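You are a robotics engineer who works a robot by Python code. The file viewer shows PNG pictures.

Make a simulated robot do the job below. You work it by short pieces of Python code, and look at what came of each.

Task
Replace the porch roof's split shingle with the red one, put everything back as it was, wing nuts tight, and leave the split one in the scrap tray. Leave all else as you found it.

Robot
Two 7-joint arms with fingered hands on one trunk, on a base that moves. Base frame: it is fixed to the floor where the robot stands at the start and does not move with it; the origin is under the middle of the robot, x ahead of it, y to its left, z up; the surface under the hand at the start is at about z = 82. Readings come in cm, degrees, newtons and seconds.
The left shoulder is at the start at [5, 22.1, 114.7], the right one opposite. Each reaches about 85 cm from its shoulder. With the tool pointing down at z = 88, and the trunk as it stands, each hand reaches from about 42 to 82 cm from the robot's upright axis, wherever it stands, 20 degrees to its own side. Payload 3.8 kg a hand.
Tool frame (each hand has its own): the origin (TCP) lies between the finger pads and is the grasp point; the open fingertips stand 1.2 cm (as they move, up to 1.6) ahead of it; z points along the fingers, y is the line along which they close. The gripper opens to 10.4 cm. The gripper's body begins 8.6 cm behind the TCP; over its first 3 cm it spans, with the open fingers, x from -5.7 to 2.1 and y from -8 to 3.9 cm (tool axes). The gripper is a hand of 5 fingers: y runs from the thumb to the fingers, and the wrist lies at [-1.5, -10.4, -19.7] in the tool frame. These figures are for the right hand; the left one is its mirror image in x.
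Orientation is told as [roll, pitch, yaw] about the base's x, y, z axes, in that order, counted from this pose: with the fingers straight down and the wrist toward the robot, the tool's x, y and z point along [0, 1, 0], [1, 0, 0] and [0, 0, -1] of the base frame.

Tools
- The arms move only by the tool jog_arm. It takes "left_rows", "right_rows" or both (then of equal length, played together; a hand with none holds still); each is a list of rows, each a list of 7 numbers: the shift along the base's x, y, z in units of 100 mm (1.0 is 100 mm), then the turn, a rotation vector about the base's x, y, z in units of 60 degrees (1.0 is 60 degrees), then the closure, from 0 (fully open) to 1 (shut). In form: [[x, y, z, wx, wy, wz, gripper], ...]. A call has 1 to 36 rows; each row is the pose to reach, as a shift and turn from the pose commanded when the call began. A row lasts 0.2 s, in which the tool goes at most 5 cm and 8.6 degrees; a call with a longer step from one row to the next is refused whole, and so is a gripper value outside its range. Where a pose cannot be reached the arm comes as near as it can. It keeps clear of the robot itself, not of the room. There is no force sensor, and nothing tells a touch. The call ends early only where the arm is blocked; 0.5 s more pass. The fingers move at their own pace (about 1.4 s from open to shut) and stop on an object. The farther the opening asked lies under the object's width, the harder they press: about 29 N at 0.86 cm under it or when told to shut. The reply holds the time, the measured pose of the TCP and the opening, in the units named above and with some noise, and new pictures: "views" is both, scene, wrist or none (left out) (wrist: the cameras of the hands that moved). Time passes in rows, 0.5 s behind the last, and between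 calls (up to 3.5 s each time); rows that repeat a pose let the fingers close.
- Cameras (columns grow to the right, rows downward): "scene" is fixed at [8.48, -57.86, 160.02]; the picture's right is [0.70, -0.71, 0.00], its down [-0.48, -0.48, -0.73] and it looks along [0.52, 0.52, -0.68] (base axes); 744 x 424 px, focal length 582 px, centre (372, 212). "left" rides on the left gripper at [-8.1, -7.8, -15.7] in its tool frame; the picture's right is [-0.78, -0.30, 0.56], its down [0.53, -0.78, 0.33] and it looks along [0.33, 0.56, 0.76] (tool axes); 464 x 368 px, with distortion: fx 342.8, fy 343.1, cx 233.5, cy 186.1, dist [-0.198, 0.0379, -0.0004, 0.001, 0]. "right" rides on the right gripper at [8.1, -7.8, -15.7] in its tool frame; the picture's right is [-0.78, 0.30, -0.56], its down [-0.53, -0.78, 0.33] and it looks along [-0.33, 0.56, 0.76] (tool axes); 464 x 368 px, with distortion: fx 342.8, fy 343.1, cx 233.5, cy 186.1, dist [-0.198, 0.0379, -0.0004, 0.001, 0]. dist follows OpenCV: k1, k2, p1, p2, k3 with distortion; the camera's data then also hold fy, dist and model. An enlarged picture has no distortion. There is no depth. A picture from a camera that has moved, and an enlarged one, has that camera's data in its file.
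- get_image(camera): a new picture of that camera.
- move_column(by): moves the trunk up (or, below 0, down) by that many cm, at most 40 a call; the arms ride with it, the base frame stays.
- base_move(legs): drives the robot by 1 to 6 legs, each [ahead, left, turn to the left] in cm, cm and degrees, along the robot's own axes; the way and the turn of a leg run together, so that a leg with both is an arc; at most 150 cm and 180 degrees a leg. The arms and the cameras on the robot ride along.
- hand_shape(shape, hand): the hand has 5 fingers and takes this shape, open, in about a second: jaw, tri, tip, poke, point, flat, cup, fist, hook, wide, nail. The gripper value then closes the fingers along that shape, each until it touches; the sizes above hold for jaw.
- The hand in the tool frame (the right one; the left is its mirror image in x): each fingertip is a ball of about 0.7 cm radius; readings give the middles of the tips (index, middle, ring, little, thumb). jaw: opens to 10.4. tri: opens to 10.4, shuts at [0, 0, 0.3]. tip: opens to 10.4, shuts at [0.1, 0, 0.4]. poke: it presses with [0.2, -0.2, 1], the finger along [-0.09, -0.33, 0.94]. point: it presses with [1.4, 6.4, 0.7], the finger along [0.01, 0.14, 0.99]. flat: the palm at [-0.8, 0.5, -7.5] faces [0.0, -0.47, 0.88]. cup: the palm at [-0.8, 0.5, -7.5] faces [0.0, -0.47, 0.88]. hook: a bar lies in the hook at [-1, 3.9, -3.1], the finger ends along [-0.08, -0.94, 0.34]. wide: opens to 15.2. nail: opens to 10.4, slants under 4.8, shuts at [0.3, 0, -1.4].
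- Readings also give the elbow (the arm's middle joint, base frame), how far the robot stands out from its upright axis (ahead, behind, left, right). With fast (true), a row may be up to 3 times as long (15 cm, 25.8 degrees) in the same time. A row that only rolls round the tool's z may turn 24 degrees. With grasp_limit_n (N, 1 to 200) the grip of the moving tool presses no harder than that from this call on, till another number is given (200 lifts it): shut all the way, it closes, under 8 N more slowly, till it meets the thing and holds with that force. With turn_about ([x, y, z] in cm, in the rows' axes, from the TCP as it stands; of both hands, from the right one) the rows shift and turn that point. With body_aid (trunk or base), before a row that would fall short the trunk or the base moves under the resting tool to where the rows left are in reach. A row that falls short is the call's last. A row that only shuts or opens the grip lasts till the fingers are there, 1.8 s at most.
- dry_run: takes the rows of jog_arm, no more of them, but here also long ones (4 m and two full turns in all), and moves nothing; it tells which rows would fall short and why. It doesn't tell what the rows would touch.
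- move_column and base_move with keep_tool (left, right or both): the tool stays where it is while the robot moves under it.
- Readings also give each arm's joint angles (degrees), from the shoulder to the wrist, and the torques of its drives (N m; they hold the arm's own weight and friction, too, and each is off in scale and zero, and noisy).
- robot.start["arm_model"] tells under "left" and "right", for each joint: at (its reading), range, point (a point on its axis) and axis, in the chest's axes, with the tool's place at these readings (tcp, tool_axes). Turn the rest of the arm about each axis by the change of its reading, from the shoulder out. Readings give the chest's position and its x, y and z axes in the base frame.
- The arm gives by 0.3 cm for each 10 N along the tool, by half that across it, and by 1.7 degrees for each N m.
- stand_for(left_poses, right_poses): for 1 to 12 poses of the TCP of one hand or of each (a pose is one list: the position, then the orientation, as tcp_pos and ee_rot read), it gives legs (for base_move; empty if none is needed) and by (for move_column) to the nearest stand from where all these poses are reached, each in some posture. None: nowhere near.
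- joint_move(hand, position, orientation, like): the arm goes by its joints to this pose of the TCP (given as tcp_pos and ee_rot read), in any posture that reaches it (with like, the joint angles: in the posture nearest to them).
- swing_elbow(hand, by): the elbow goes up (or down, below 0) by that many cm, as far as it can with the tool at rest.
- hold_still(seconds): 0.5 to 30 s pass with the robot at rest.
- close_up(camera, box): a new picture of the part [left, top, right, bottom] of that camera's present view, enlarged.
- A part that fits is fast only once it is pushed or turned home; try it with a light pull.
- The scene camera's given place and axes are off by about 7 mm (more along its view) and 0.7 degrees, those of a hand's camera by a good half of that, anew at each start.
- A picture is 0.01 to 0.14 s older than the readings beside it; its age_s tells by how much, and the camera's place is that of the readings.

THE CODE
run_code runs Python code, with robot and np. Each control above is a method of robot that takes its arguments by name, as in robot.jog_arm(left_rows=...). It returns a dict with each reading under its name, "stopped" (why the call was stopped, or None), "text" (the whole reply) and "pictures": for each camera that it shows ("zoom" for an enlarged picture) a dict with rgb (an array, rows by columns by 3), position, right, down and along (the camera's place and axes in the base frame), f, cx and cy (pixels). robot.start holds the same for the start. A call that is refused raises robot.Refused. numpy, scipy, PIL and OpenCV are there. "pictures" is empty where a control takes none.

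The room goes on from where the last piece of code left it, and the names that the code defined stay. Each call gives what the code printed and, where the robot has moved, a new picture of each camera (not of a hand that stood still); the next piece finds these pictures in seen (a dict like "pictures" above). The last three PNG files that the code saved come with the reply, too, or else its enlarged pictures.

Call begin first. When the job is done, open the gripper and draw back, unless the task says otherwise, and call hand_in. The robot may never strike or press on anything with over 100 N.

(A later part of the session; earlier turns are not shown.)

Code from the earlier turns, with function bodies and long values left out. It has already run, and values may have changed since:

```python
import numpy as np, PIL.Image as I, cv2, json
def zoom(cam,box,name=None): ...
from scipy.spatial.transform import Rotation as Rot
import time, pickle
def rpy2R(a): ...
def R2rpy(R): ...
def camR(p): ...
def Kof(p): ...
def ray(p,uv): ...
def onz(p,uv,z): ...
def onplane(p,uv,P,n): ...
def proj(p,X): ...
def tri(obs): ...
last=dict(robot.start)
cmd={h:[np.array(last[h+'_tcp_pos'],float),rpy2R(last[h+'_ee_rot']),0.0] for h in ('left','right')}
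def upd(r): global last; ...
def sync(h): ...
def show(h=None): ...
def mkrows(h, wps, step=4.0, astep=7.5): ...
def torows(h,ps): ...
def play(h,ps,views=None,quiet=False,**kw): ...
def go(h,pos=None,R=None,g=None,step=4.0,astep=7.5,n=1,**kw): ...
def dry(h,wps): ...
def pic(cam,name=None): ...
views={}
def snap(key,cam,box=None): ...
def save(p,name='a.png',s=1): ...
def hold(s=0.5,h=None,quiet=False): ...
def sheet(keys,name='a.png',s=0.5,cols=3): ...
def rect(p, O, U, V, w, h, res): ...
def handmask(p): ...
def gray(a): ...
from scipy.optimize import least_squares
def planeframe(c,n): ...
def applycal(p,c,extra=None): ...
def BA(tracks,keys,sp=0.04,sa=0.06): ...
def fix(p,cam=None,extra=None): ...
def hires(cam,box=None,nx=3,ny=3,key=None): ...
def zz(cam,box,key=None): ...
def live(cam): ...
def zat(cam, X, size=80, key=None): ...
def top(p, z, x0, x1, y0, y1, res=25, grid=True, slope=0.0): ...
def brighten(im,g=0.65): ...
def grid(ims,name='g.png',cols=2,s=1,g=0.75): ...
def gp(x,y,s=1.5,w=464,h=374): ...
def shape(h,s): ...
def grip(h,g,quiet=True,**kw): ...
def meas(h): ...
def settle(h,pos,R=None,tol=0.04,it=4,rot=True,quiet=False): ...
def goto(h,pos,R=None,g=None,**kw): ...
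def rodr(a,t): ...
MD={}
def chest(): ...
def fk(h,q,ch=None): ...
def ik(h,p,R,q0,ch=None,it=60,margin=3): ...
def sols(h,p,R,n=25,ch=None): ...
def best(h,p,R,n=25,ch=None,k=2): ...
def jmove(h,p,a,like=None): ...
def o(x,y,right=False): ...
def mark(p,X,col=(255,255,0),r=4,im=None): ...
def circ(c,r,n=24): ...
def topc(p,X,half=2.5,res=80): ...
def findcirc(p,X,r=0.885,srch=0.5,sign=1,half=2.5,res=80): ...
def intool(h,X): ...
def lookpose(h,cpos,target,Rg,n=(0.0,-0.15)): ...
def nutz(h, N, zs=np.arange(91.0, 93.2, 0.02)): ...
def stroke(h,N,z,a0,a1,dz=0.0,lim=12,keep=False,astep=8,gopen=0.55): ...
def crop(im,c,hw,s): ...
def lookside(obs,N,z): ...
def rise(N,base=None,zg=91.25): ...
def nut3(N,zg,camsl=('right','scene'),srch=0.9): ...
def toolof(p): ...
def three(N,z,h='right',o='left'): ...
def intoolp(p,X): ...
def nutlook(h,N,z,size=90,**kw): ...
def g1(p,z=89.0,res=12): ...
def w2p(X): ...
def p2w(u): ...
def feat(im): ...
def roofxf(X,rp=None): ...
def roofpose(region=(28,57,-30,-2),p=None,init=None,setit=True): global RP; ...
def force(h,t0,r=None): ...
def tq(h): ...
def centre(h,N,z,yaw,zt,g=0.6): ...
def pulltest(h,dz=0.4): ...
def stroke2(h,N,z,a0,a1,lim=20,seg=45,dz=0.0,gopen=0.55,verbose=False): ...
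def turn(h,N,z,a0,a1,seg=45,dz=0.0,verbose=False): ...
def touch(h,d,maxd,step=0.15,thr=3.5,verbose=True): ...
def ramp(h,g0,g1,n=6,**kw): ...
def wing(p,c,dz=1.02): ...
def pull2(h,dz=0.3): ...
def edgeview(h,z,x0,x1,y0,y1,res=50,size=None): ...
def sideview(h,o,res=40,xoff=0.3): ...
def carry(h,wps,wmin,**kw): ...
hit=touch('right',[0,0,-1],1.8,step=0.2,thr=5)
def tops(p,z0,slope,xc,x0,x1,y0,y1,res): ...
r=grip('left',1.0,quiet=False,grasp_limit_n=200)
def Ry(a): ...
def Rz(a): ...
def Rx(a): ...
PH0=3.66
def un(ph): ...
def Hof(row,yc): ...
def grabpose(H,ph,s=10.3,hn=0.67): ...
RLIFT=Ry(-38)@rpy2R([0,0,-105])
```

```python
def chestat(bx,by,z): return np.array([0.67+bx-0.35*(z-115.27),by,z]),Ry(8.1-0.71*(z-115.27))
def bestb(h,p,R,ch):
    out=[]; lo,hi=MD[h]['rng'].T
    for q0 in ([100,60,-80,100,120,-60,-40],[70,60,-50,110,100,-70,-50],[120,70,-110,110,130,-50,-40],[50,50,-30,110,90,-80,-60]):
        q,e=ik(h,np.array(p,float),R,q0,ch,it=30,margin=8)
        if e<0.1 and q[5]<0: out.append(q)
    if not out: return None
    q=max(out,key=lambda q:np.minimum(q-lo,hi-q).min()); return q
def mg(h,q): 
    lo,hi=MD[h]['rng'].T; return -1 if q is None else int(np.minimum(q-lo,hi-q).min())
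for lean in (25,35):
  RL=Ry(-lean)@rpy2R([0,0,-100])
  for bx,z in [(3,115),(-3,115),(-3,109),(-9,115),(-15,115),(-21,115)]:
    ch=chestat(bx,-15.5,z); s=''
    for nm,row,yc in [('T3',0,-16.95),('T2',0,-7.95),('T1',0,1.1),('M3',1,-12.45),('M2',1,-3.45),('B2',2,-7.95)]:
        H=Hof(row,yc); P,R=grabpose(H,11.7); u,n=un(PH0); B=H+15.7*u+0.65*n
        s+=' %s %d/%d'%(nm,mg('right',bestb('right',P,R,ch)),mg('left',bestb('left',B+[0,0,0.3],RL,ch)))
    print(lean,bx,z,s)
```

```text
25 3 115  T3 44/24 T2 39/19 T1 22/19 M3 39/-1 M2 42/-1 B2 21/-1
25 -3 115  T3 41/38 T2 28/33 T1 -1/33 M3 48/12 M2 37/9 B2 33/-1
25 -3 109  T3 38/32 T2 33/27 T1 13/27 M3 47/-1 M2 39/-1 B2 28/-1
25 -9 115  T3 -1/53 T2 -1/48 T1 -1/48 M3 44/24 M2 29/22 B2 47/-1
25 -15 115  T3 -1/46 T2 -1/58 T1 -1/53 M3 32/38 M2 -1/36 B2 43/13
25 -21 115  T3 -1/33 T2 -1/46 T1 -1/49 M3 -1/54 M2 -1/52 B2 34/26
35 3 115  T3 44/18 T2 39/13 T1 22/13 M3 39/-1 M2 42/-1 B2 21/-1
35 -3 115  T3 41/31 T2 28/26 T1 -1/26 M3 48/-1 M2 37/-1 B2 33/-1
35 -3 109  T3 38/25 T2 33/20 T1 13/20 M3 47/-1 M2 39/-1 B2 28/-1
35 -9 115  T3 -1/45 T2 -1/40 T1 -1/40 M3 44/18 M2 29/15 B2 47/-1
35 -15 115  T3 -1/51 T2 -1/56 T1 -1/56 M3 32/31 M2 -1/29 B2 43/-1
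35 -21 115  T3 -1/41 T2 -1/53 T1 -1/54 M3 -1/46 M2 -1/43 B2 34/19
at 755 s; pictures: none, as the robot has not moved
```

```python
def column(by):
    r=upd(robot.move_column(by=by,keep_tool='both')); hold(1.0,quiet=True)
    if r['stopped']: print('STOPPED',r['stopped'])
    sync('left'); sync('right'); print('chest',last['chest position'],'elbows',last['left_elbow'],last['right_elbow'])
def base(a,l=0,keep=None):
    kw=dict(legs=[[float(a),float(l),0]])
    if keep: kw['keep_tool']=keep
    r=upd(robot.base_move(**kw)); hold(1.5,quiet=True)
    if r['stopped']: print('STOPPED',r['stopped'])
    sync('left'); sync('right'); print('base',last['robot x, y, heading'],'chest',last['chest position'],'elbows',last['left_elbow'],last['right_elbow'])
column(6); base(-2.5)
RLIFT=Ry(-30)@rpy2R([0,0,-100])
TIPL=np.array([-0.2,0.02,0.35])
def lifterpose(H,ph,gap=0.0,hn=0.66,dy=1.0):
    u,n=un(ph); return H+(15.7+gap)*u+hn*n+[0,dy,0]-RLIFT@TIPL
H=Hof(0,-16.95)
P=lifterpose(H,PH0,2.0)+[0,0,3]
print(dry('left',[([50,-5,99],RLIFT),(P,None)]))
go('left',[50,-5,99],RLIFT,quiet=True); go('left',P,step=2.5); print(last['left_elbow'])
Pg,Rg=grabpose(H,11.7); print(dry('right',[(Pg+[0,0,5],Rg),(Pg,None)]))
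```

```text
chest [4.37, -15.49, 114.53] elbows [26.82, 29.66, 113.05] [23.81, -62.09, 120.46]
base [0.34, -15.57, 0.0] chest [1.91, -15.6, 114.54] elbows [24.12, 29.65, 112.74] [21.23, -61.87, 119.95]
every row is in reach
left fingertips at the last pose, as now bent (base frame): [[44.7, -16.0, 92.6], [43.2, -15.8, 97.5], [44.2, -15.6, 99.0], [44.9, -15.8, 100.2], [42.2, -15.6, 96.2]]
left pos [44.68, -16.05, 92.76] rot [29.7, 4.7, -98.8] w 0.0 q [95.2, 45.9, -91.4, 124.2, 72.0, -48.0, -26.1] err [-0.01 -0.08 -0.17] t 767.0
[28.38, 25.55, 112.64]
every row is in reach
right fingertips at the last pose, as now bent (base frame): [[51.7, -11.1, 90.4], [53.3, -11.1, 90.0], [55.1, -11.0, 89.9], [57.0, -11.3, 91.6], [52.3, -23.0, 90.4]]
at 767 s; pictures: scene, right, left
```

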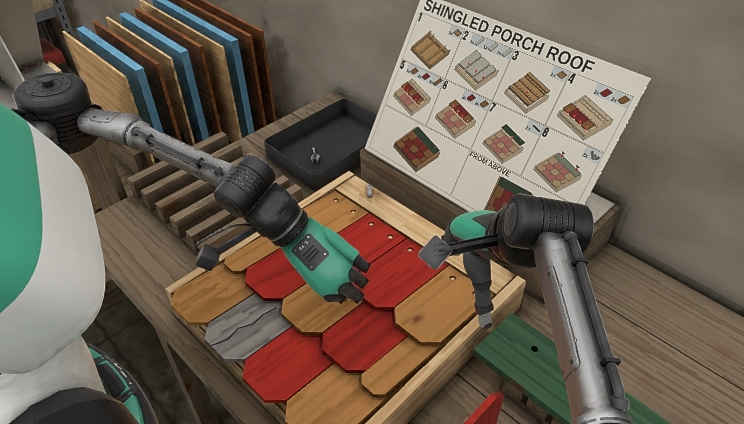

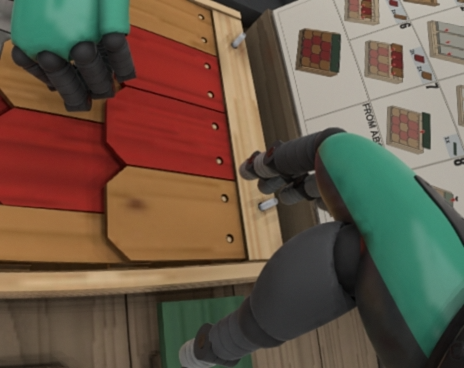

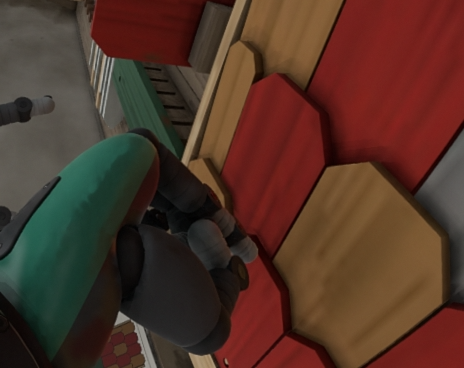

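```python
P=lifterpose(H,PH0,1.0)
go('left',P+[0,0,0.9],step=1.0)
hit=touch('left',[0,0,-1],1.6,step=0.15,thr=2.5); print(hit,'nominal z',P[2],'cmd',cmd['left'][0],last['left_fingertips'][0])
zc=cmd['left'][0][2]
grid([zat('left',cmd['left'][0],120)['rgb'],zat('right',cmd['left'][0]+[0,0,1],150)['rgb'],zat('scene',cmd['left'][0],124)['rgb'][25:399,140:604]],'g1.png',cols=3)
```

```text
left pos [45.72, -15.88, 90.78] rot [29.7, 4.7, -98.8] w 0.0 q [93.0, 45.4, -92.5, 121.7, 70.5, -46.0, -28.0] err [0.04 0.09 0.01] t 770.3
   [ 45.68 -15.97  90.47] lag 0.12 F [-0.35  0.93  0.57]
   [ 45.68 -15.97  90.32] lag 0.12 F [-0.13  0.01 -0.22]
   [ 45.68 -15.97  90.17] lag 0.07 F [ 0.26  0.13 -0.7 ]
   [ 45.68 -15.97  90.02] lag 0.02 F [-1.36  2.18  0.53]
   [ 45.68 -15.97  89.87] lag 0.21 F [-0.38  1.23 -4.42]
True nominal z 89.8680348184382 cmd [ 45.68 -15.97  89.87] [-0.22, 0.16, 0.34]
at 776 s; pictures: scene, left, g1.png
```

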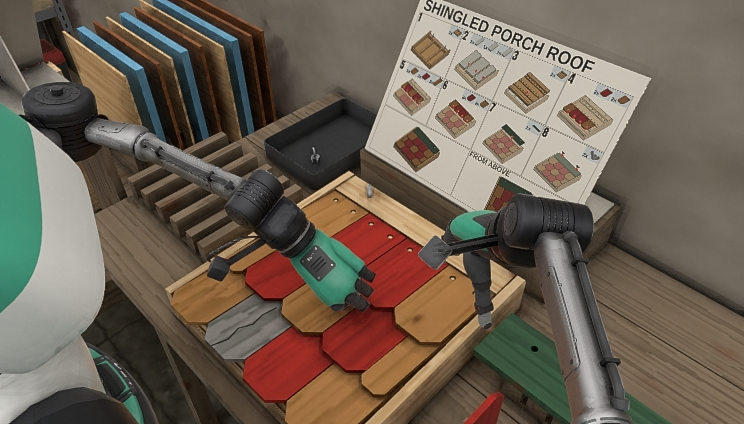

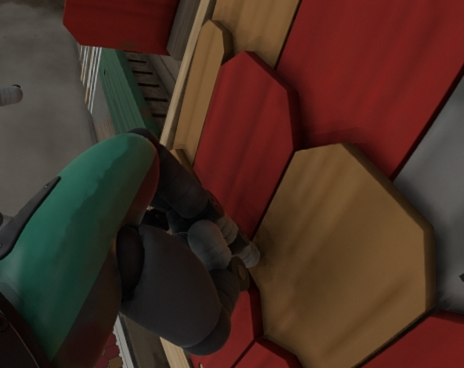

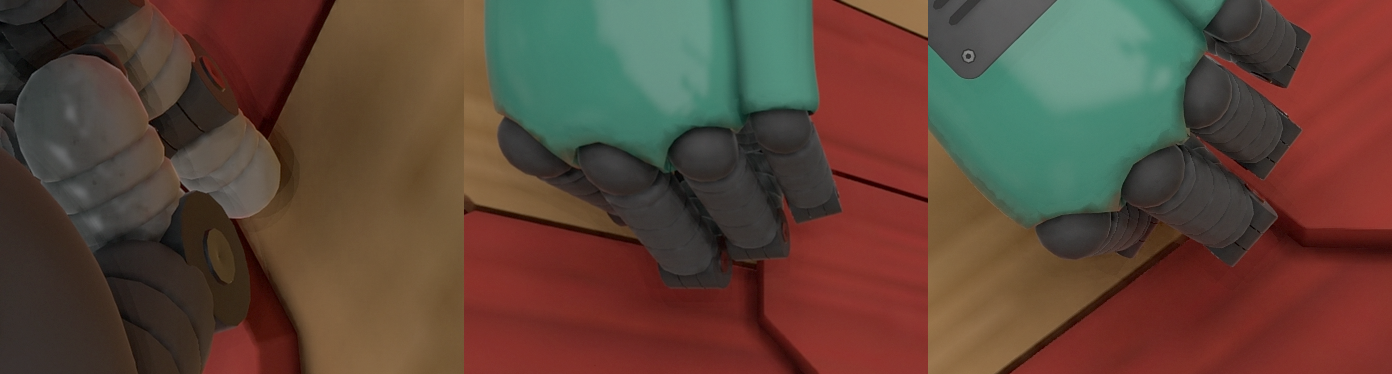

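```python
go('left',cmd['left'][0]+[0,0,0.1],quiet=True)
u,n=un(PH0)
hit=touch('left',-u,1.9,step=0.15,thr=4.5); print(hit,cmd['left'][0],'nominal',lifterpose(H,PH0,0.0),last['left_fingertips'][0])
grid([zat('left',cmd['left'][0],120)['rgb'],zat('right',[56,-17,89],200)['rgb']],'g1.png',cols=2,s=1.5)
```

```text
[ 45.98 -15.97  89.95] lag 0.04 F [ 0.71 -0.51 -0.79]
   [ 46.13 -15.97  89.94] lag -0.14 F [ 1.03 -0.73 -0.29]
   [ 46.28 -15.97  89.93] lag 0.01 F [ 0.65 -0.12 -0.32]
   [ 46.43 -15.97  89.92] lag -0.03 F [ 1.48 -0.91 -0.43]
   [ 46.58 -15.97  89.91] lag 0.01 F [0.2  0.37 2.26]
   [ 46.73 -15.97  89.9 ] lag -0.21 F [ 0.82 -1.02  0.02]
   [ 46.88 -15.97  89.89] lag -0.06 F [ 2.43 -0.82  2.09]
   [ 47.03 -15.97  89.88] lag 0.1 F [ 5.71 -1.18  3.37]
True [ 47.03 -15.97  89.88] nominal [ 46.68 -15.97  89.8 ] [-0.13, 0.06, 0.36]
at 786 s; pictures: scene, left, g1.png
```

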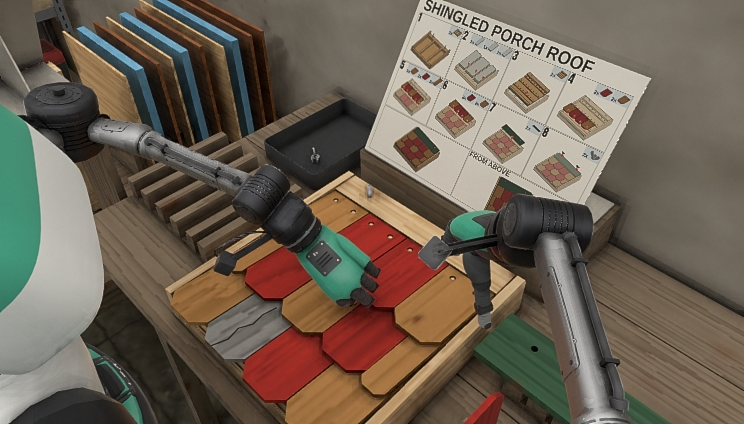

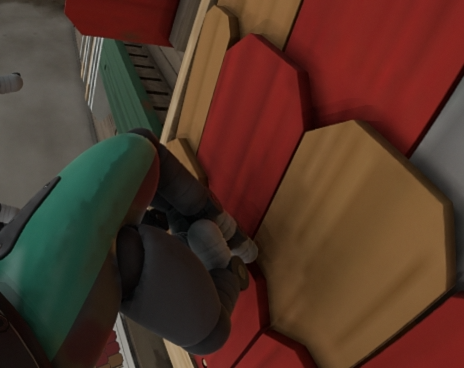

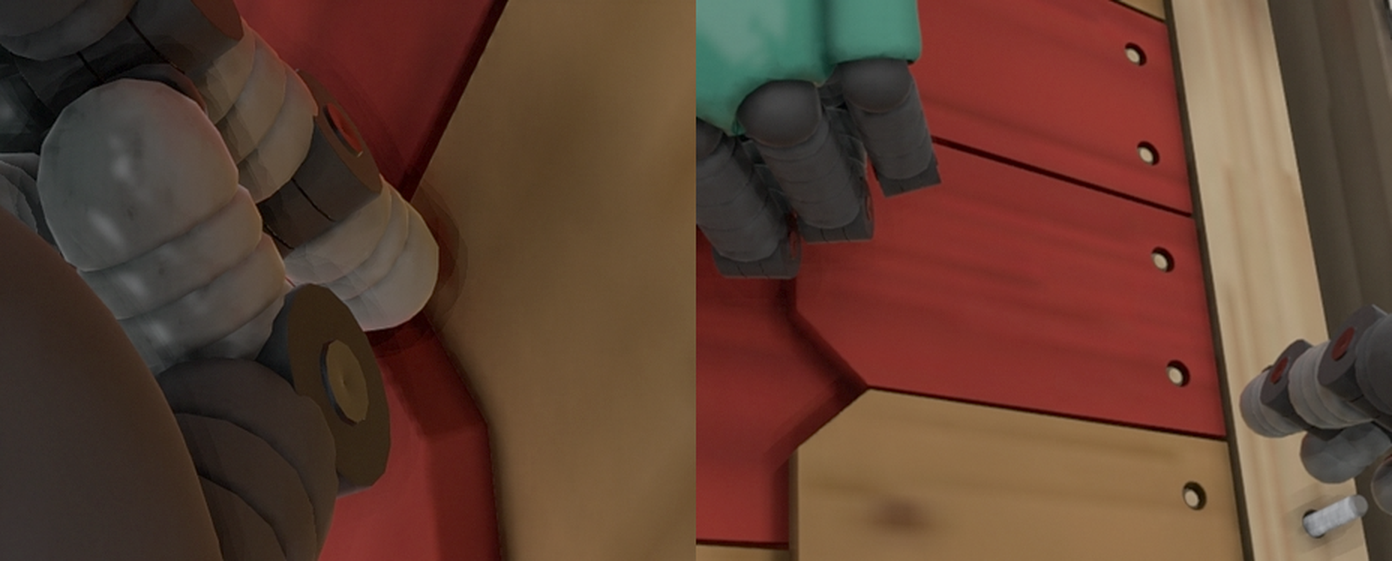

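```python
t0=tq('left')
off=cmd['left'][0]-lifterpose(H,PH0,0.0)+[0.1,0,0]; print(off)
def lift_to(H,ph0,ph1,off,dy=1.0):
    k=max(1,int(np.ceil(abs(ph1-ph0)/1.0)))
    return play('left',[(lifterpose(H,ph,0.0,dy=dy)+off,RLIFT,1.0) for ph in np.linspace(ph0,ph1,k+1)],quiet=True)
r=lift_to(H,PH0,PH0+3,off); print(force('left',t0),meas('left')[0]-cmd['left'][0],r['left_fingertips'][0])
grid([zat('left',cmd['left'][0],120)['rgb'],zat('right',[56,-17,89],200)['rgb']],'g1.png',cols=2,s=1.5)
```

```text
[0.45 0.   0.08]
[0.09 2.46 0.42] [-0.38 -0.05  0.08] [-0.22, 0.08, 0.22]
at 790 s; pictures: scene, left, g1.png
```

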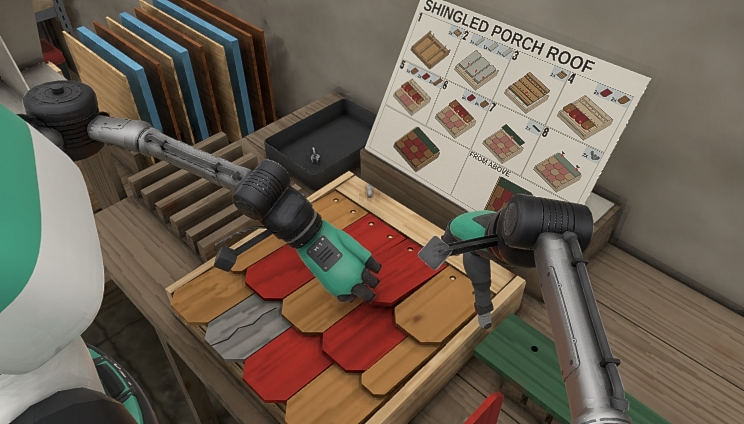

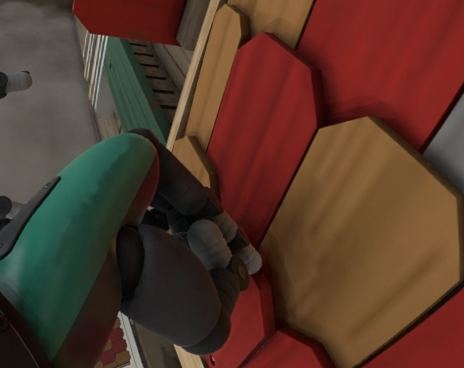

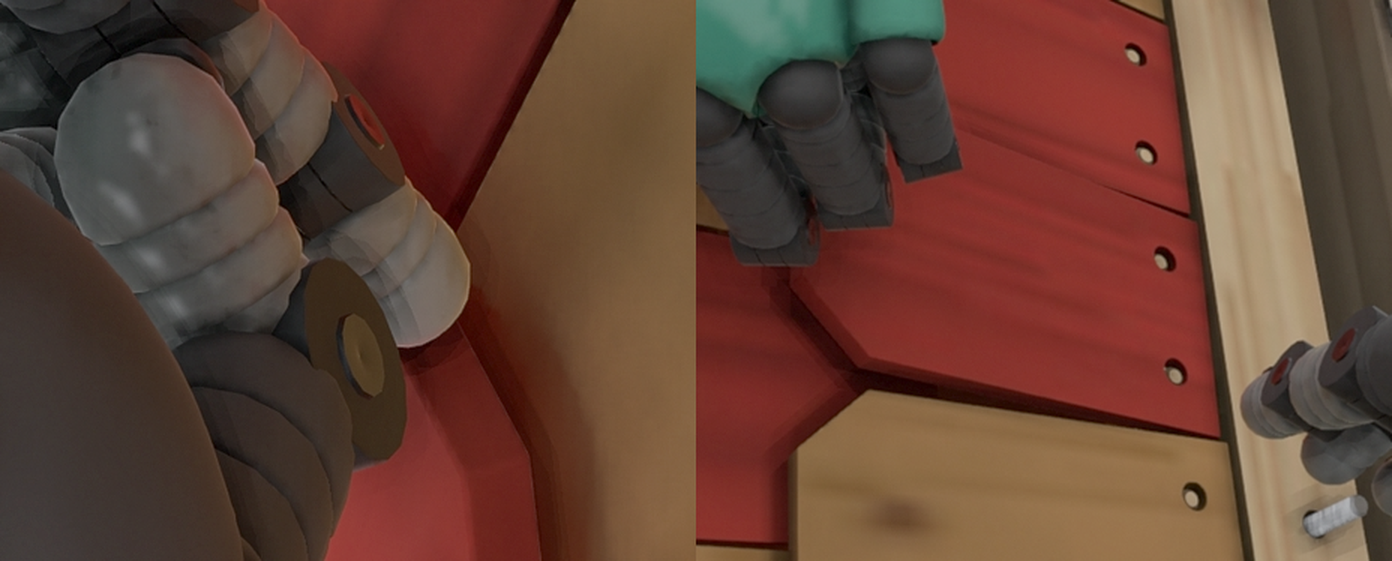

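```python
PH1=PH0+8.5
r=lift_to(H,PH0+3,PH1,off); print(force('left',t0),meas('left')[0]-cmd['left'][0],r['left_fingertips'][0])
Pg,Rg=grabpose(H,PH1); u,n=un(PH1)
go('right',Pg+6*n+[2,-3,0],Rg,g=0.0,step=2.5,quiet=True)
go('right',Pg+2.2*n,step=1.5); hold(0.5,quiet=True)
def shview(p,H,ph,res=45,top_=0.6,lo=-2,hi=17,hw=7.5):
    # picture on the plane of the shingle's top face; head up, left is +y
    u,n=un(ph); im,_=rect(p,H+top_*n+lo*u+[0,hw,0],[0,-1,0],u,2*hw,hi-lo,res); im=brighten(im,0.7).copy()
    def q(s,y): return (int(round((hw-y)*res)),int(round((s-lo)*res)))
    pts=[(0,4.4),(13,4.4),(15,2.4),(15,-2.4),(13,-4.4),(0,-4.4)]
    for a,b in zip(pts,pts[1:]+pts[:1]): cv2.line(im,q(*a),q(*b),(255,255,0),1)
    for y in (2.25,-2.25): cv2.circle(im,q(1.75,y),int(0.5*res),(255,255,0),1)
    return im
pr=hires('right',nx=2,ny=2); pl=hires('left',box=[150,120,400,368],nx=1,ny=1)
grid([shview(pr,H,PH1),brighten(pl['rgb'])],'g1.png',g=1)
```

```text
[-0.45  0.88 -0.68] [-0.21 -0.01  0.17] [-0.27, -0.83, 0.01]
right pos [52.84, -16.82, 92.9] rot [12.1, 0.0, 90.1] w 9.68 q [101.8, 26.6, -99.5, 71.8, 131.8, -67.0, -51.0] err [-0.01  0.13  0.18] t 797.4
at 799 s; pictures: scene, right, left, g1.png
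```

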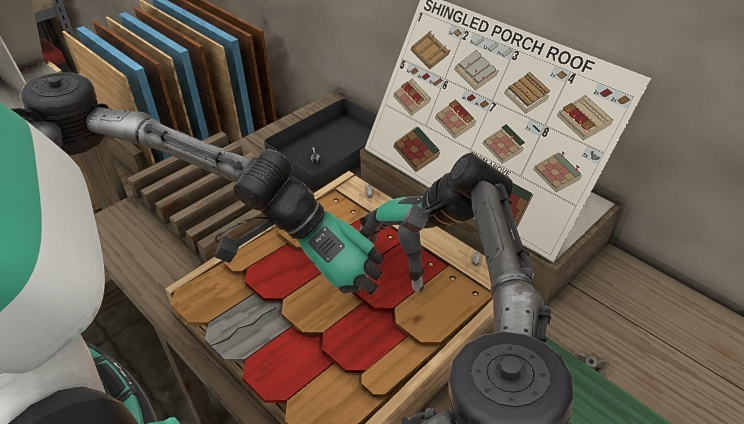

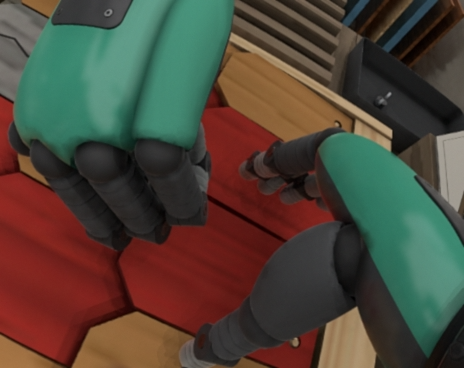

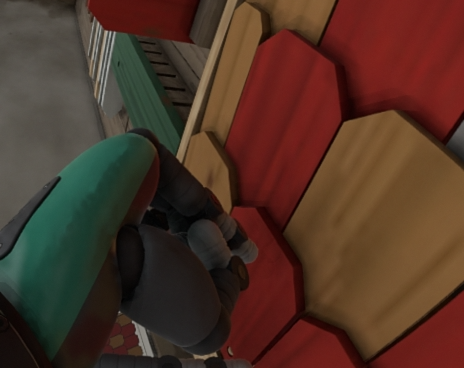

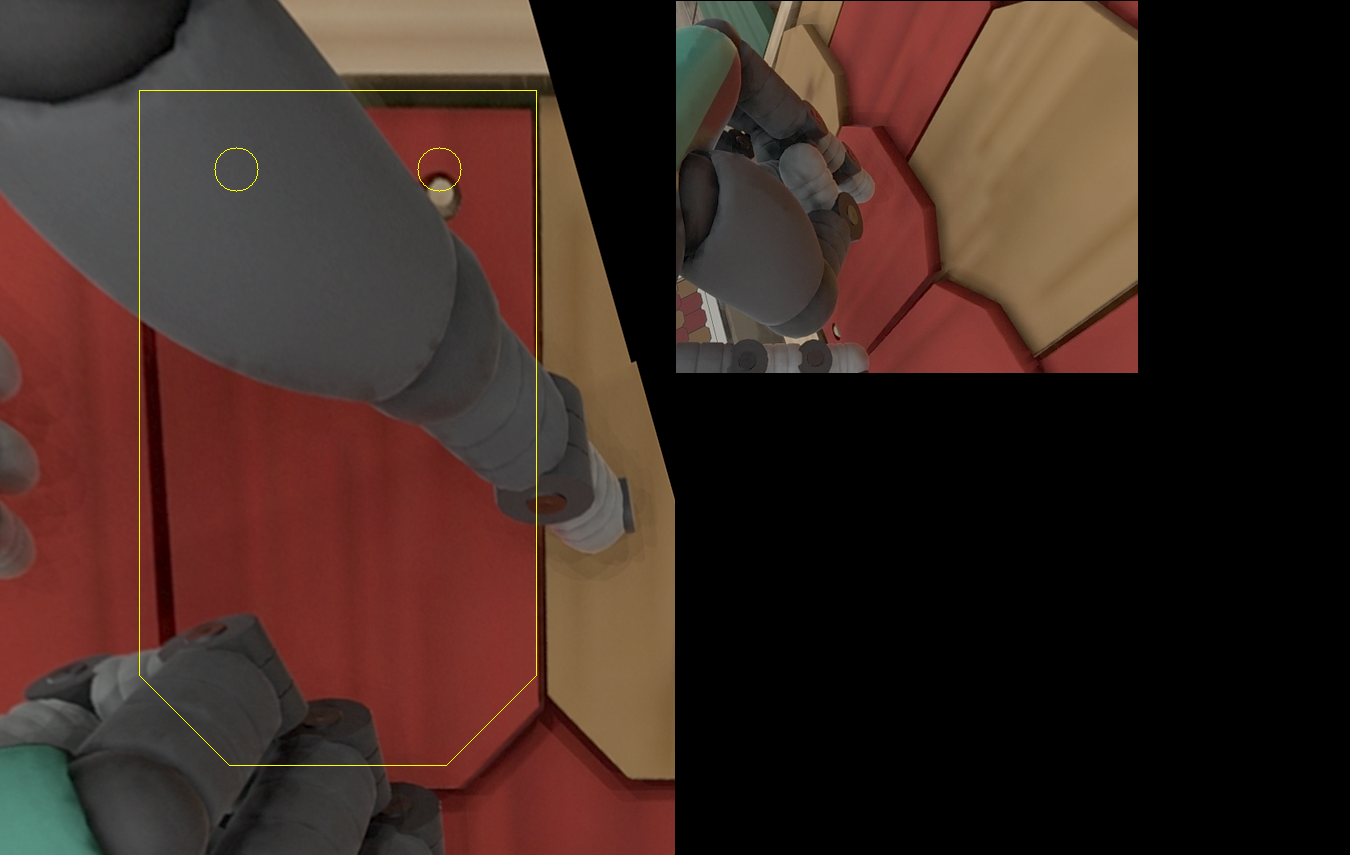

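```python
def play2(L,R_,**kw):
    r=upd(robot.jog_arm(left_rows=torows('left',L),right_rows=torows('right',R_),**kw))
    cmd['left']=[L[-1][0].copy(),L[-1][1].copy(),L[-1][2]]; cmd['right']=[R_[-1][0].copy(),R_[-1][1].copy(),R_[-1][2]]
    if r['stopped']: print('STOPPED',r['stopped']); sync('left'); sync('right')
    return r
print(last['left_fingertips'][0])
go('left',lifterpose(H,PH0,1.2)+[0,0,2.2],quiet=True); go('left',lifterpose(H,PH0,0.8)+[0,0,0.5],step=0.8,quiet=True)
PH1=PH0+8; Pg,Rg=grabpose(H,PH1); u,n=un(PH1)
go('right',Pg+0.9*n,Rg,step=0.8,quiet=True); t0r=tq('right')
go('right',Pg,step=0.3); print(force('right',t0r))
hold(0.5,quiet=True)
pr=hires('right',nx=2,ny=2); pl=hires('left',box=[150,120,400,368],nx=1,ny=1)
im=shview(pr,H,PH0); print('tool by camera',toolof(pr)[0]-Pg)
grid([im,brighten(pl['rgb']),brighten(zat('scene',Pg,150)['rgb'])],'g1.png',g=1,cols=3)
```

```text
[-0.23, -0.22, 0.14]
right pos [52.44, -17.01, 90.61] rot [11.5, -0.1, 89.9] w 9.68 q [100.5, 27.6, -101.1, 73.9, 131.1, -63.7, -51.9] err [ 0.08 -0.06  0.13] t 805.3
[-0.16  0.93 -0.05]
tool by camera [-0.09  0.03  0.06]
at 808 s; pictures: scene, right, left
```

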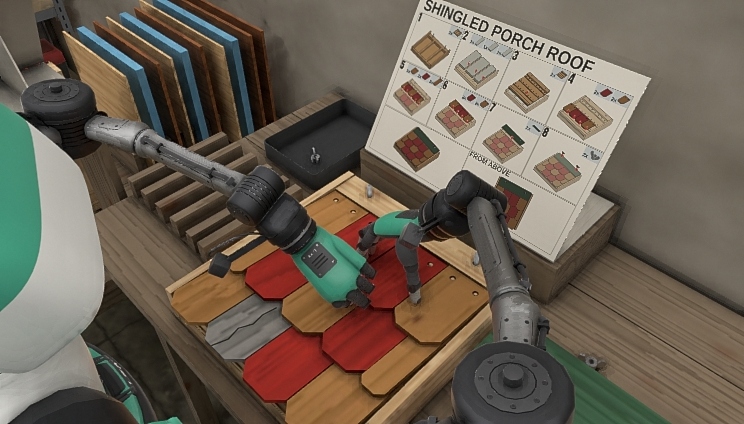

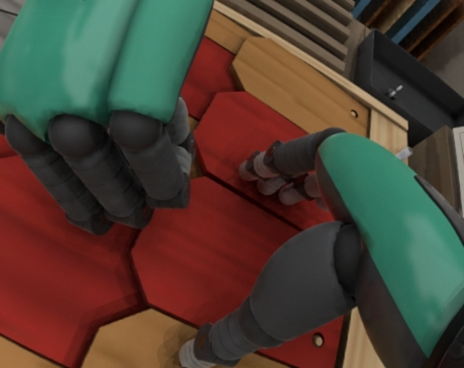

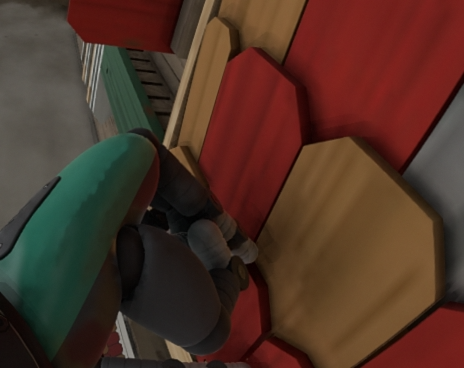

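```python
def engage(H,zoff=0.02,thr=3.5,dy=1.0):
    u,n=un(PH0)
    go('left',lifterpose(H,PH0,0.6,dy=dy)+[0,0,0.6],quiet=True)
    hit=touch('left',[0,0,-1],1.1,step=0.12,thr=2.0,verbose=False); dz=cmd['left'][0][2]-lifterpose(H,PH0,0.6,dy=dy)[2]; print('floor',hit,round(dz,2))
    go('left',lifterpose(H,PH0,0.6,dy=dy)+[0,0,min(dz,0.1)+zoff],quiet=True)
    hit=touch('left',-u,1.3,step=0.14,thr=thr,verbose=False); off=cmd['left'][0]-lifterpose(H,PH0,0.0,dy=dy); print('tail',hit,off,last['left_fingertips'][0])
    return off
def liftgrab(H,off,ph1,dy=1.0,lim=10,k=5):
    L=[(lifterpose(H,ph,0.0,dy=dy)+off,RLIFT,1.0) for ph in np.linspace(PH0,ph1,k+1)[1:]]
    L+=[L[-1]]*8; p,R,g=cmd['right']
    Rr=[(p,R,0.0)]*k+[(p,R,1.0)]*8
    r=play2(L,Rr,grasp_limit_n=lim); print('w',r['right_grip_width'],r['right_fingertips'],'left tip',r['left_fingertips'][0]); return r
off=engage(H)
r=liftgrab(H,off+[0.05,0,0],PH1)
pr=hires('right',nx=2,ny=2); pl=hires('left',box=[150,120,400,368],nx=1,ny=1)
grid([shview(pr,H,PH1),brighten(pl['rgb'])],'g5.png',g=1)
```

```text
floor True 0.36
tail True [0.38 0.   0.1 ] [-0.18, 0.16, 0.36]
w 8.46 [[0.55, 5.02, 0.39], [-1.14, 5.16, 0.43], [-2.85, 5.17, 0.03], [-4.22, 4.72, -1.48], [0.03, -4.83, 0.36]] left tip [-0.18, 0.16, 0.36]
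at 822 s; pictures: scene, right, left, g5.png
```

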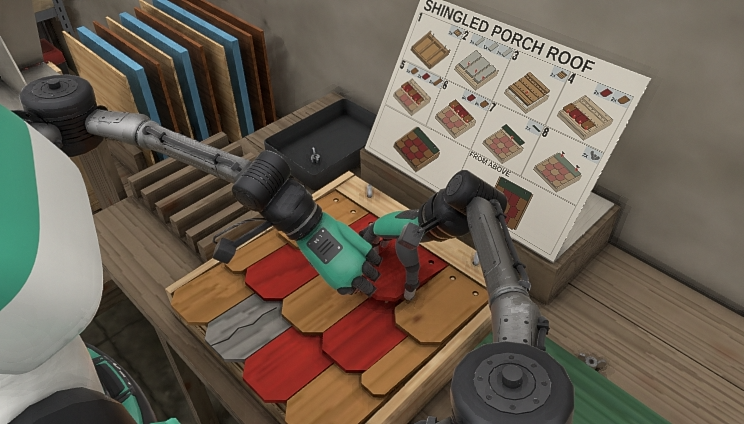

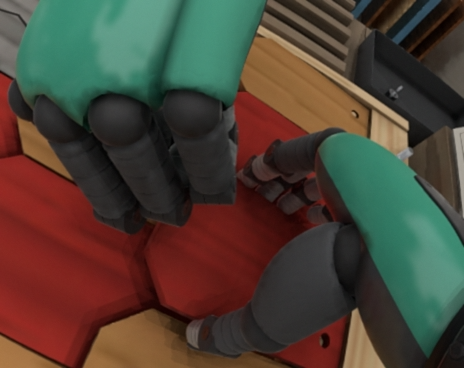

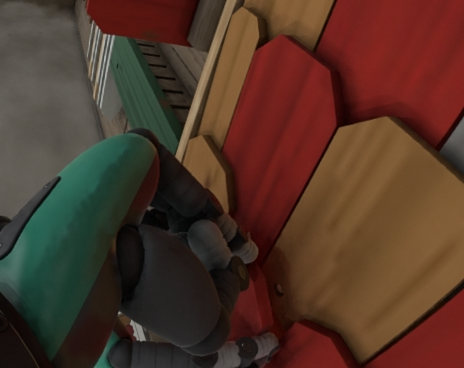

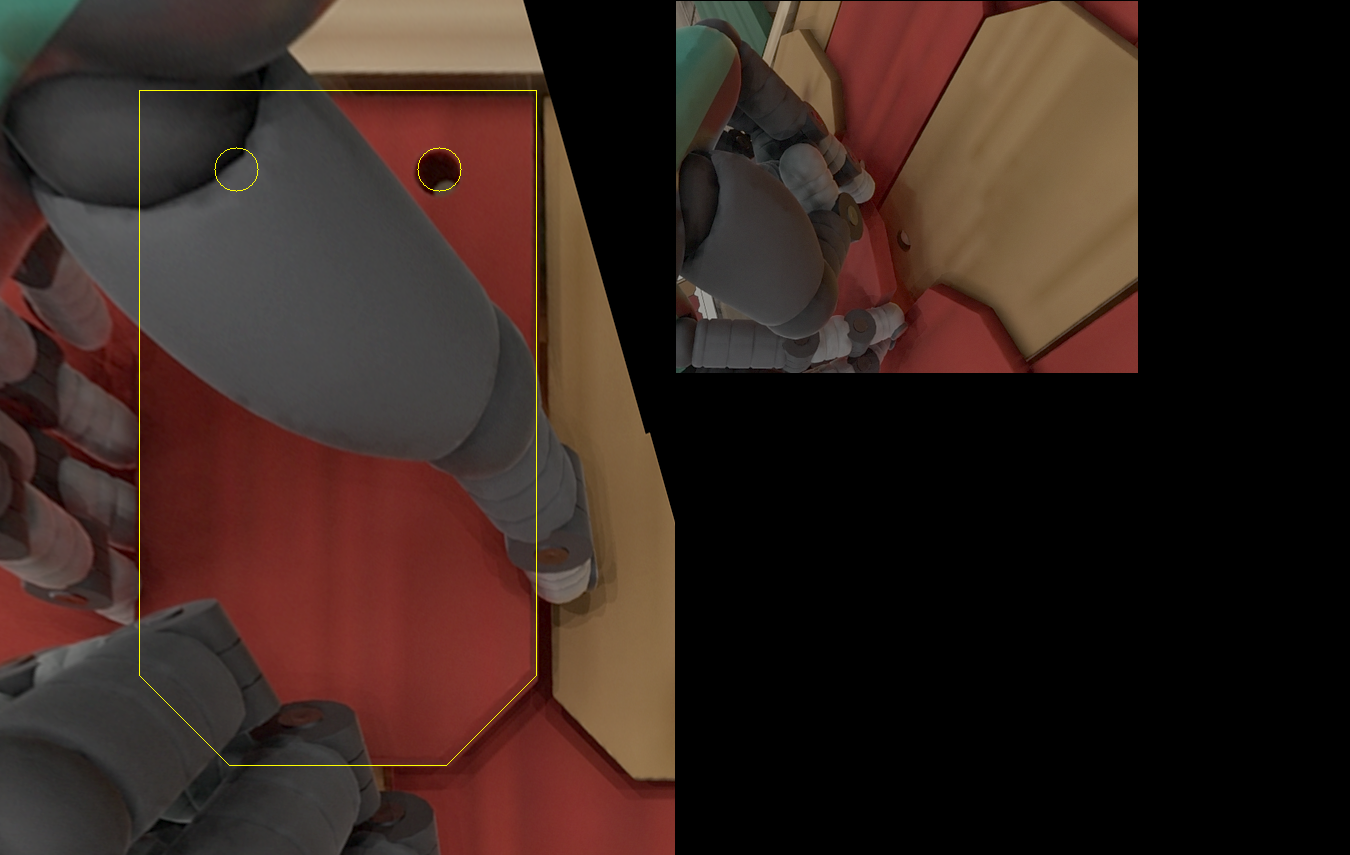

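```python
def retreat_left():
    p=cmd['left'][0]
    play('left',mkrows('left',[(p+[-1.0,0,0.1],None,None,2),(p+[-3,2,4],None,None,3)]),quiet=True)
retreat_left()
t0r=tq('right')
for d in ([-0.05,0,0.5],[-0.1,0,0.7],[-0.2,0,1.5],[0,0,2]):
    r=go('right',cmd['right'][0]+d,step=0.4,quiet=True); print(force('right',t0r),r['right_grip_width'])
def heldH(h='right',s=10.3,hn=0.67,p=None):
    P_,R_=toolof(p) if p is not None else meas(h)
    u=R_[:,0]*(1 if h=='right' else -1); n=-R_[:,2]; return P_-s*u-hn*n,u,n
def shview2(p,Hh,u,n,res=45,top_=0.6,lo=-2,hi=17,hw=7.5):
    v=np.cross(u,n)   # the shingle's left
    im,_=rect(p,Hh+top_*n+lo*u+hw*v,-v,u,2*hw,hi-lo,res); im=brighten(im,0.7).copy()
    def q(s,y): return (int(round((hw-y)*res)),int(round((s-lo)*res)))
    pts=[(0,4.4),(13,4.4),(15,2.4),(15,-2.4),(13,-4.4),(0,-4.4)]
    for a,b in zip(pts,pts[1:]+pts[:1]): cv2.line(im,q(*a),q(*b),(255,255,0),1)
    for y in (2.25,-2.25): cv2.circle(im,q(1.75,y),int(0.5*res),(255,255,0),1)
    return im
pr=hires('right',nx=2,ny=2); Hh,u,n=heldH(p=pr); ps=zat('scene',Hh+7*u,190)
grid([shview2(pr,Hh,u,n),shview2(ps,Hh,u,n),brighten(ps['rgb'])],'g6.png',g=1,cols=3,s=0.8)
```

```text
[-0.81  0.13  0.98] 8.55
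[-4.22  0.25  2.2 ] 8.55
[-0.69  1.    0.31] 8.35
[-0.73 -0.06  1.42] 8.49
at 827 s; pictures: scene, right, left, g6.png
```

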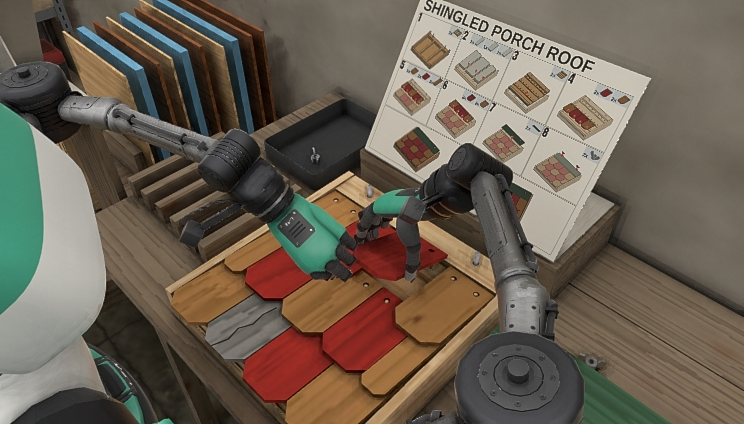

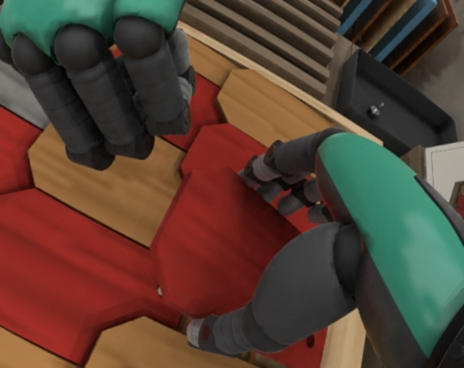

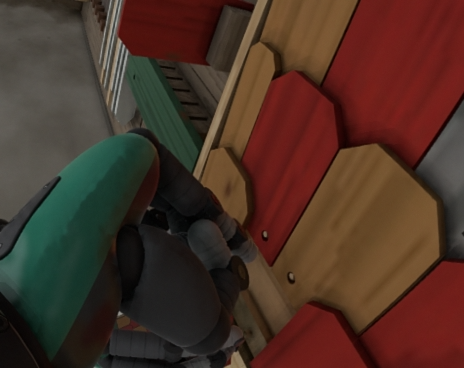

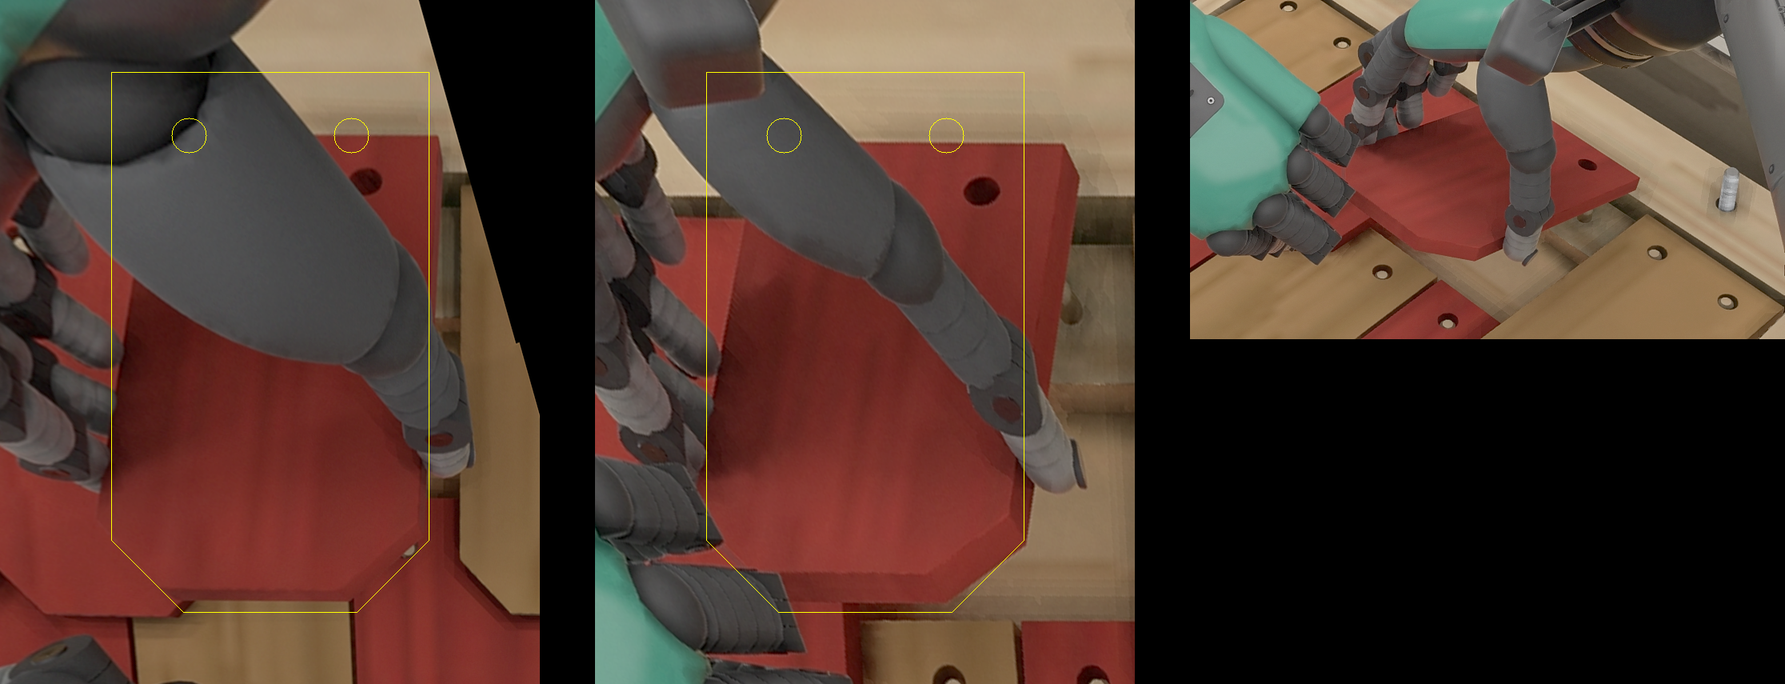

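```python
a1=zz('right',[130,140,360,368]); hold(3,quiet=True); a2=zz('right',[130,140,360,368]); s2=zat('scene',Hh+7*u,130)
print(last['right_fingertips'])
grid([a1['rgb'],a2['rgb'],s2['rgb']],'g7.png',cols=3,s=1.2)
```

```text
[[0.59, 5.07, 0.42], [-1.23, 5.02, 0.32], [-2.84, 4.92, 0.07], [-4.22, 4.72, -1.48], [0.13, -4.75, 0.31]]
at 830 s; pictures: scene, right
```

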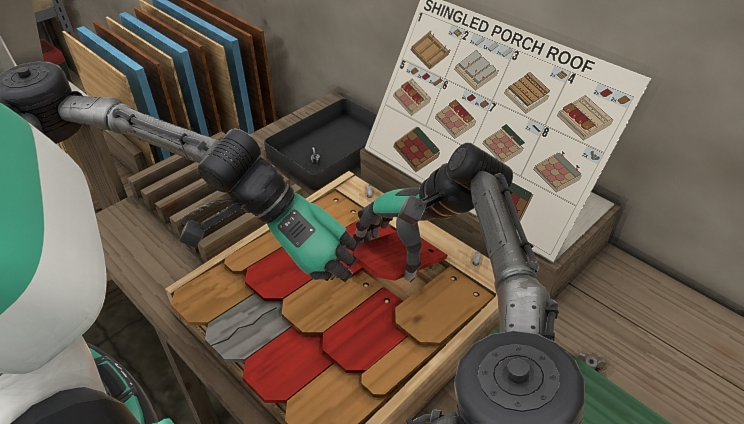

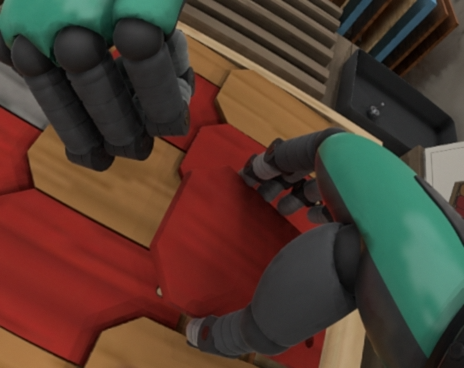

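View /workdir/runs/start0/g7.png

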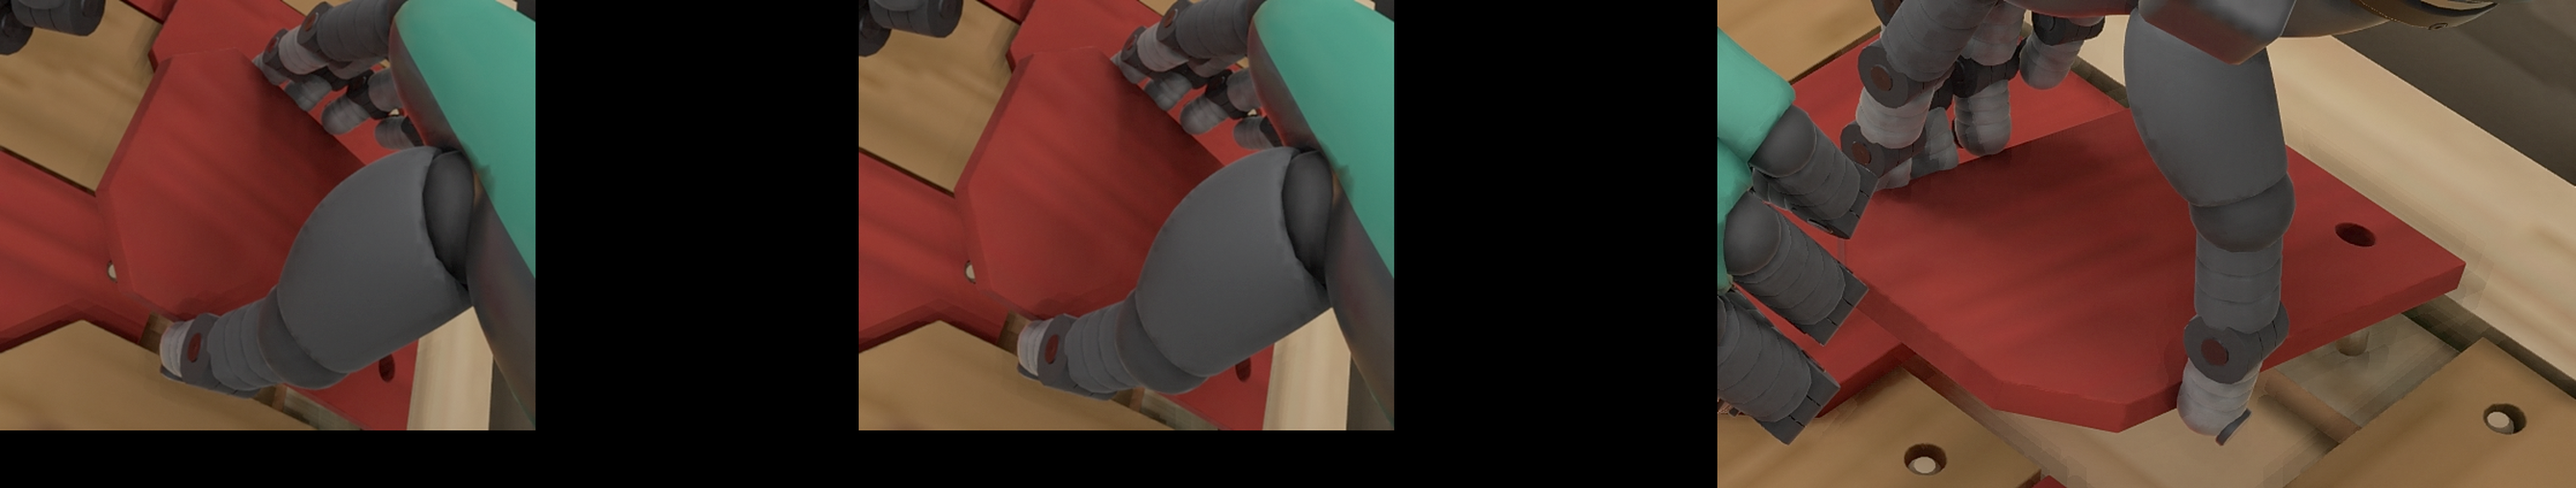

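```python
# shingle frame: X to the tail, Y to its right when seen head-up from above (so that Z is the top normal), origin at the head's lower edge
MP={'hl':(0,-4.4),'hr':(0,4.4),'sl':(13,-4.4),'sr':(13,4.4),'tl':(15,-2.4),'tr':(15,2.4),'ol':(1.75,-2.25),'or':(1.75,2.25)}
def mp(k): return np.r_[MP[k[:2]],0.0 if k.endswith('_') else 0.6]
def fitsh(obs,Hh,u,n,prior=0.3):
    M0=np.c_[u,np.cross(n,u),n]; c=np.array([10,0,0.3])
    def pose(x):
        M=M0@Rot.from_rotvec(np.radians(x[3:])).as_matrix(); return Hh+M0@(c+x[:3])-M@c,M
    def res(x):
        O,M=pose(x); e=[]
        for p,pts in obs:
            for k,uv in pts.items():
                X=O+M@mp(k); o,v=ray(p,uv); d=X-o; e+=list((d-v*(d@v))/0.05)
        return np.r_[e,x[:3]/2*prior,x[3:]/20*prior]
    r=least_squares(res,np.zeros(6)); O,M=pose(r.x); e=np.linalg.norm(r.fun[:-6].reshape(-1,3),axis=1)*0.05
    print('shift (to tail, right, up)',r.x[:3],'turn (roll, pitch+ = tail down, yaw)',r.x[3:],'res',e); return O,M
k=1.154
Hh,u,n=heldH(p=a2)
o1={n_:((x-1717)/k,y/k) for n_,(x,y) in dict(hr=(2466,264),hr_=(2457,289),sr=(2124,404),sr_=(2118,433),tr=(1999,381),tr_=(1994,410)).items()}; o1['or']=((2355-1717)/k,235/k)
o2={n_:((x-858)/k,y/k) for n_,(x,y) in dict(tl=(1032,55),tr=(968,190),sr=(990,285),sl=(1095,47)).items()}; o2['or']=((1243-858)/k,370/k)
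O,M=fitsh([(s2,o1),(a2,o2)],Hh,u,n); print(O,M)
O2,M2=fitsh([(a2,o2)],Hh,u,n)
```

```text
shift (to tail, right, up) [-0.33 -0.19 -0.2 ] turn (roll, pitch+ = tail down, yaw) [  0.14 -10.21  -0.89] res [0.03 0.09 0.09 0.05 0.05 0.1  0.04 0.02 0.09 0.16 0.02 0.07]
[ 61.86 -16.98  90.4 ] [[-0.93 -0.01  0.37]
 [ 0.02 -1.    0.  ]
 [ 0.37  0.01  0.93]]
shift (to tail, right, up) [-0.37 -0.24 -0.28] turn (roll, pitch+ = tail down, yaw) [-0.03 -9.43 -1.3 ] res [0.02 0.13 0.1  0.05 0.04]
at 830 s; pictures: none, as the robot has not moved
```

```python
_grid=grid
def grid(ims,name='g.png',cols=2,s=1,g=0.75):
    w=max(i.shape[1] for i in ims)*cols; h=max(i.shape[0] for i in ims)*int(np.ceil(len(ims)/cols))
    _grid(ims,name,cols,min(s,1900/w,1900/h),g); time.sleep(0.2)
def inhand(p,O,M):
    P_,R_=toolof(p); return R_.T@(O-P_),R_.T@M
def toolfor(ih,O,M):
    R=M@ih[1].T; return O-R@ih[0],R
def Mof(ph,yaw=0):
    u,n=un(ph); return Rz(yaw)@np.c_[u,np.cross(n,u),n]
def shpose(h,ih,p=None):
    P_,R_=toolof(p) if p is not None else meas(h); return P_+R_@ih[0],R_@ih[1]
def shv(p,O,M,**kw): return shview2(p,O,M[:,0],M[:,2],**kw)
IH=inhand(a2,O,M)
Pp,Rp_=toolfor(IH,np.array([60.7,-63,87.85]),Mof(1.5,-1)); print(Pp,R2rpy(Rp_))
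print(dry('right',[([54,-18,101],None),([54,-62,101],Rp_),(Pp,None)]).split('\n')[0])
ok=carry('right',[([54,-18,101],),([54,-40,101],Rp_),([53,-62,100],),(Pp+[0,0,3],)],8.0,step=3,astep=4)
pr=hires('right',nx=2,ny=2,key='pk'); O,M=shpose('right',IH,pr)
grid([shv(pr,O,M),brighten(top(pr,87.8,42,64,-72,-52,39))],'g1.png',g=1)
```

```text
[ 50.   -63.02  88.88] [-8.71 -0.09 89.89]
every row is in reach
carried [ 49.94 -63.34  91.85] [-8.7, 0.0, 89.9] 8.25
at 837 s; pictures: scene, right, g1.png
```

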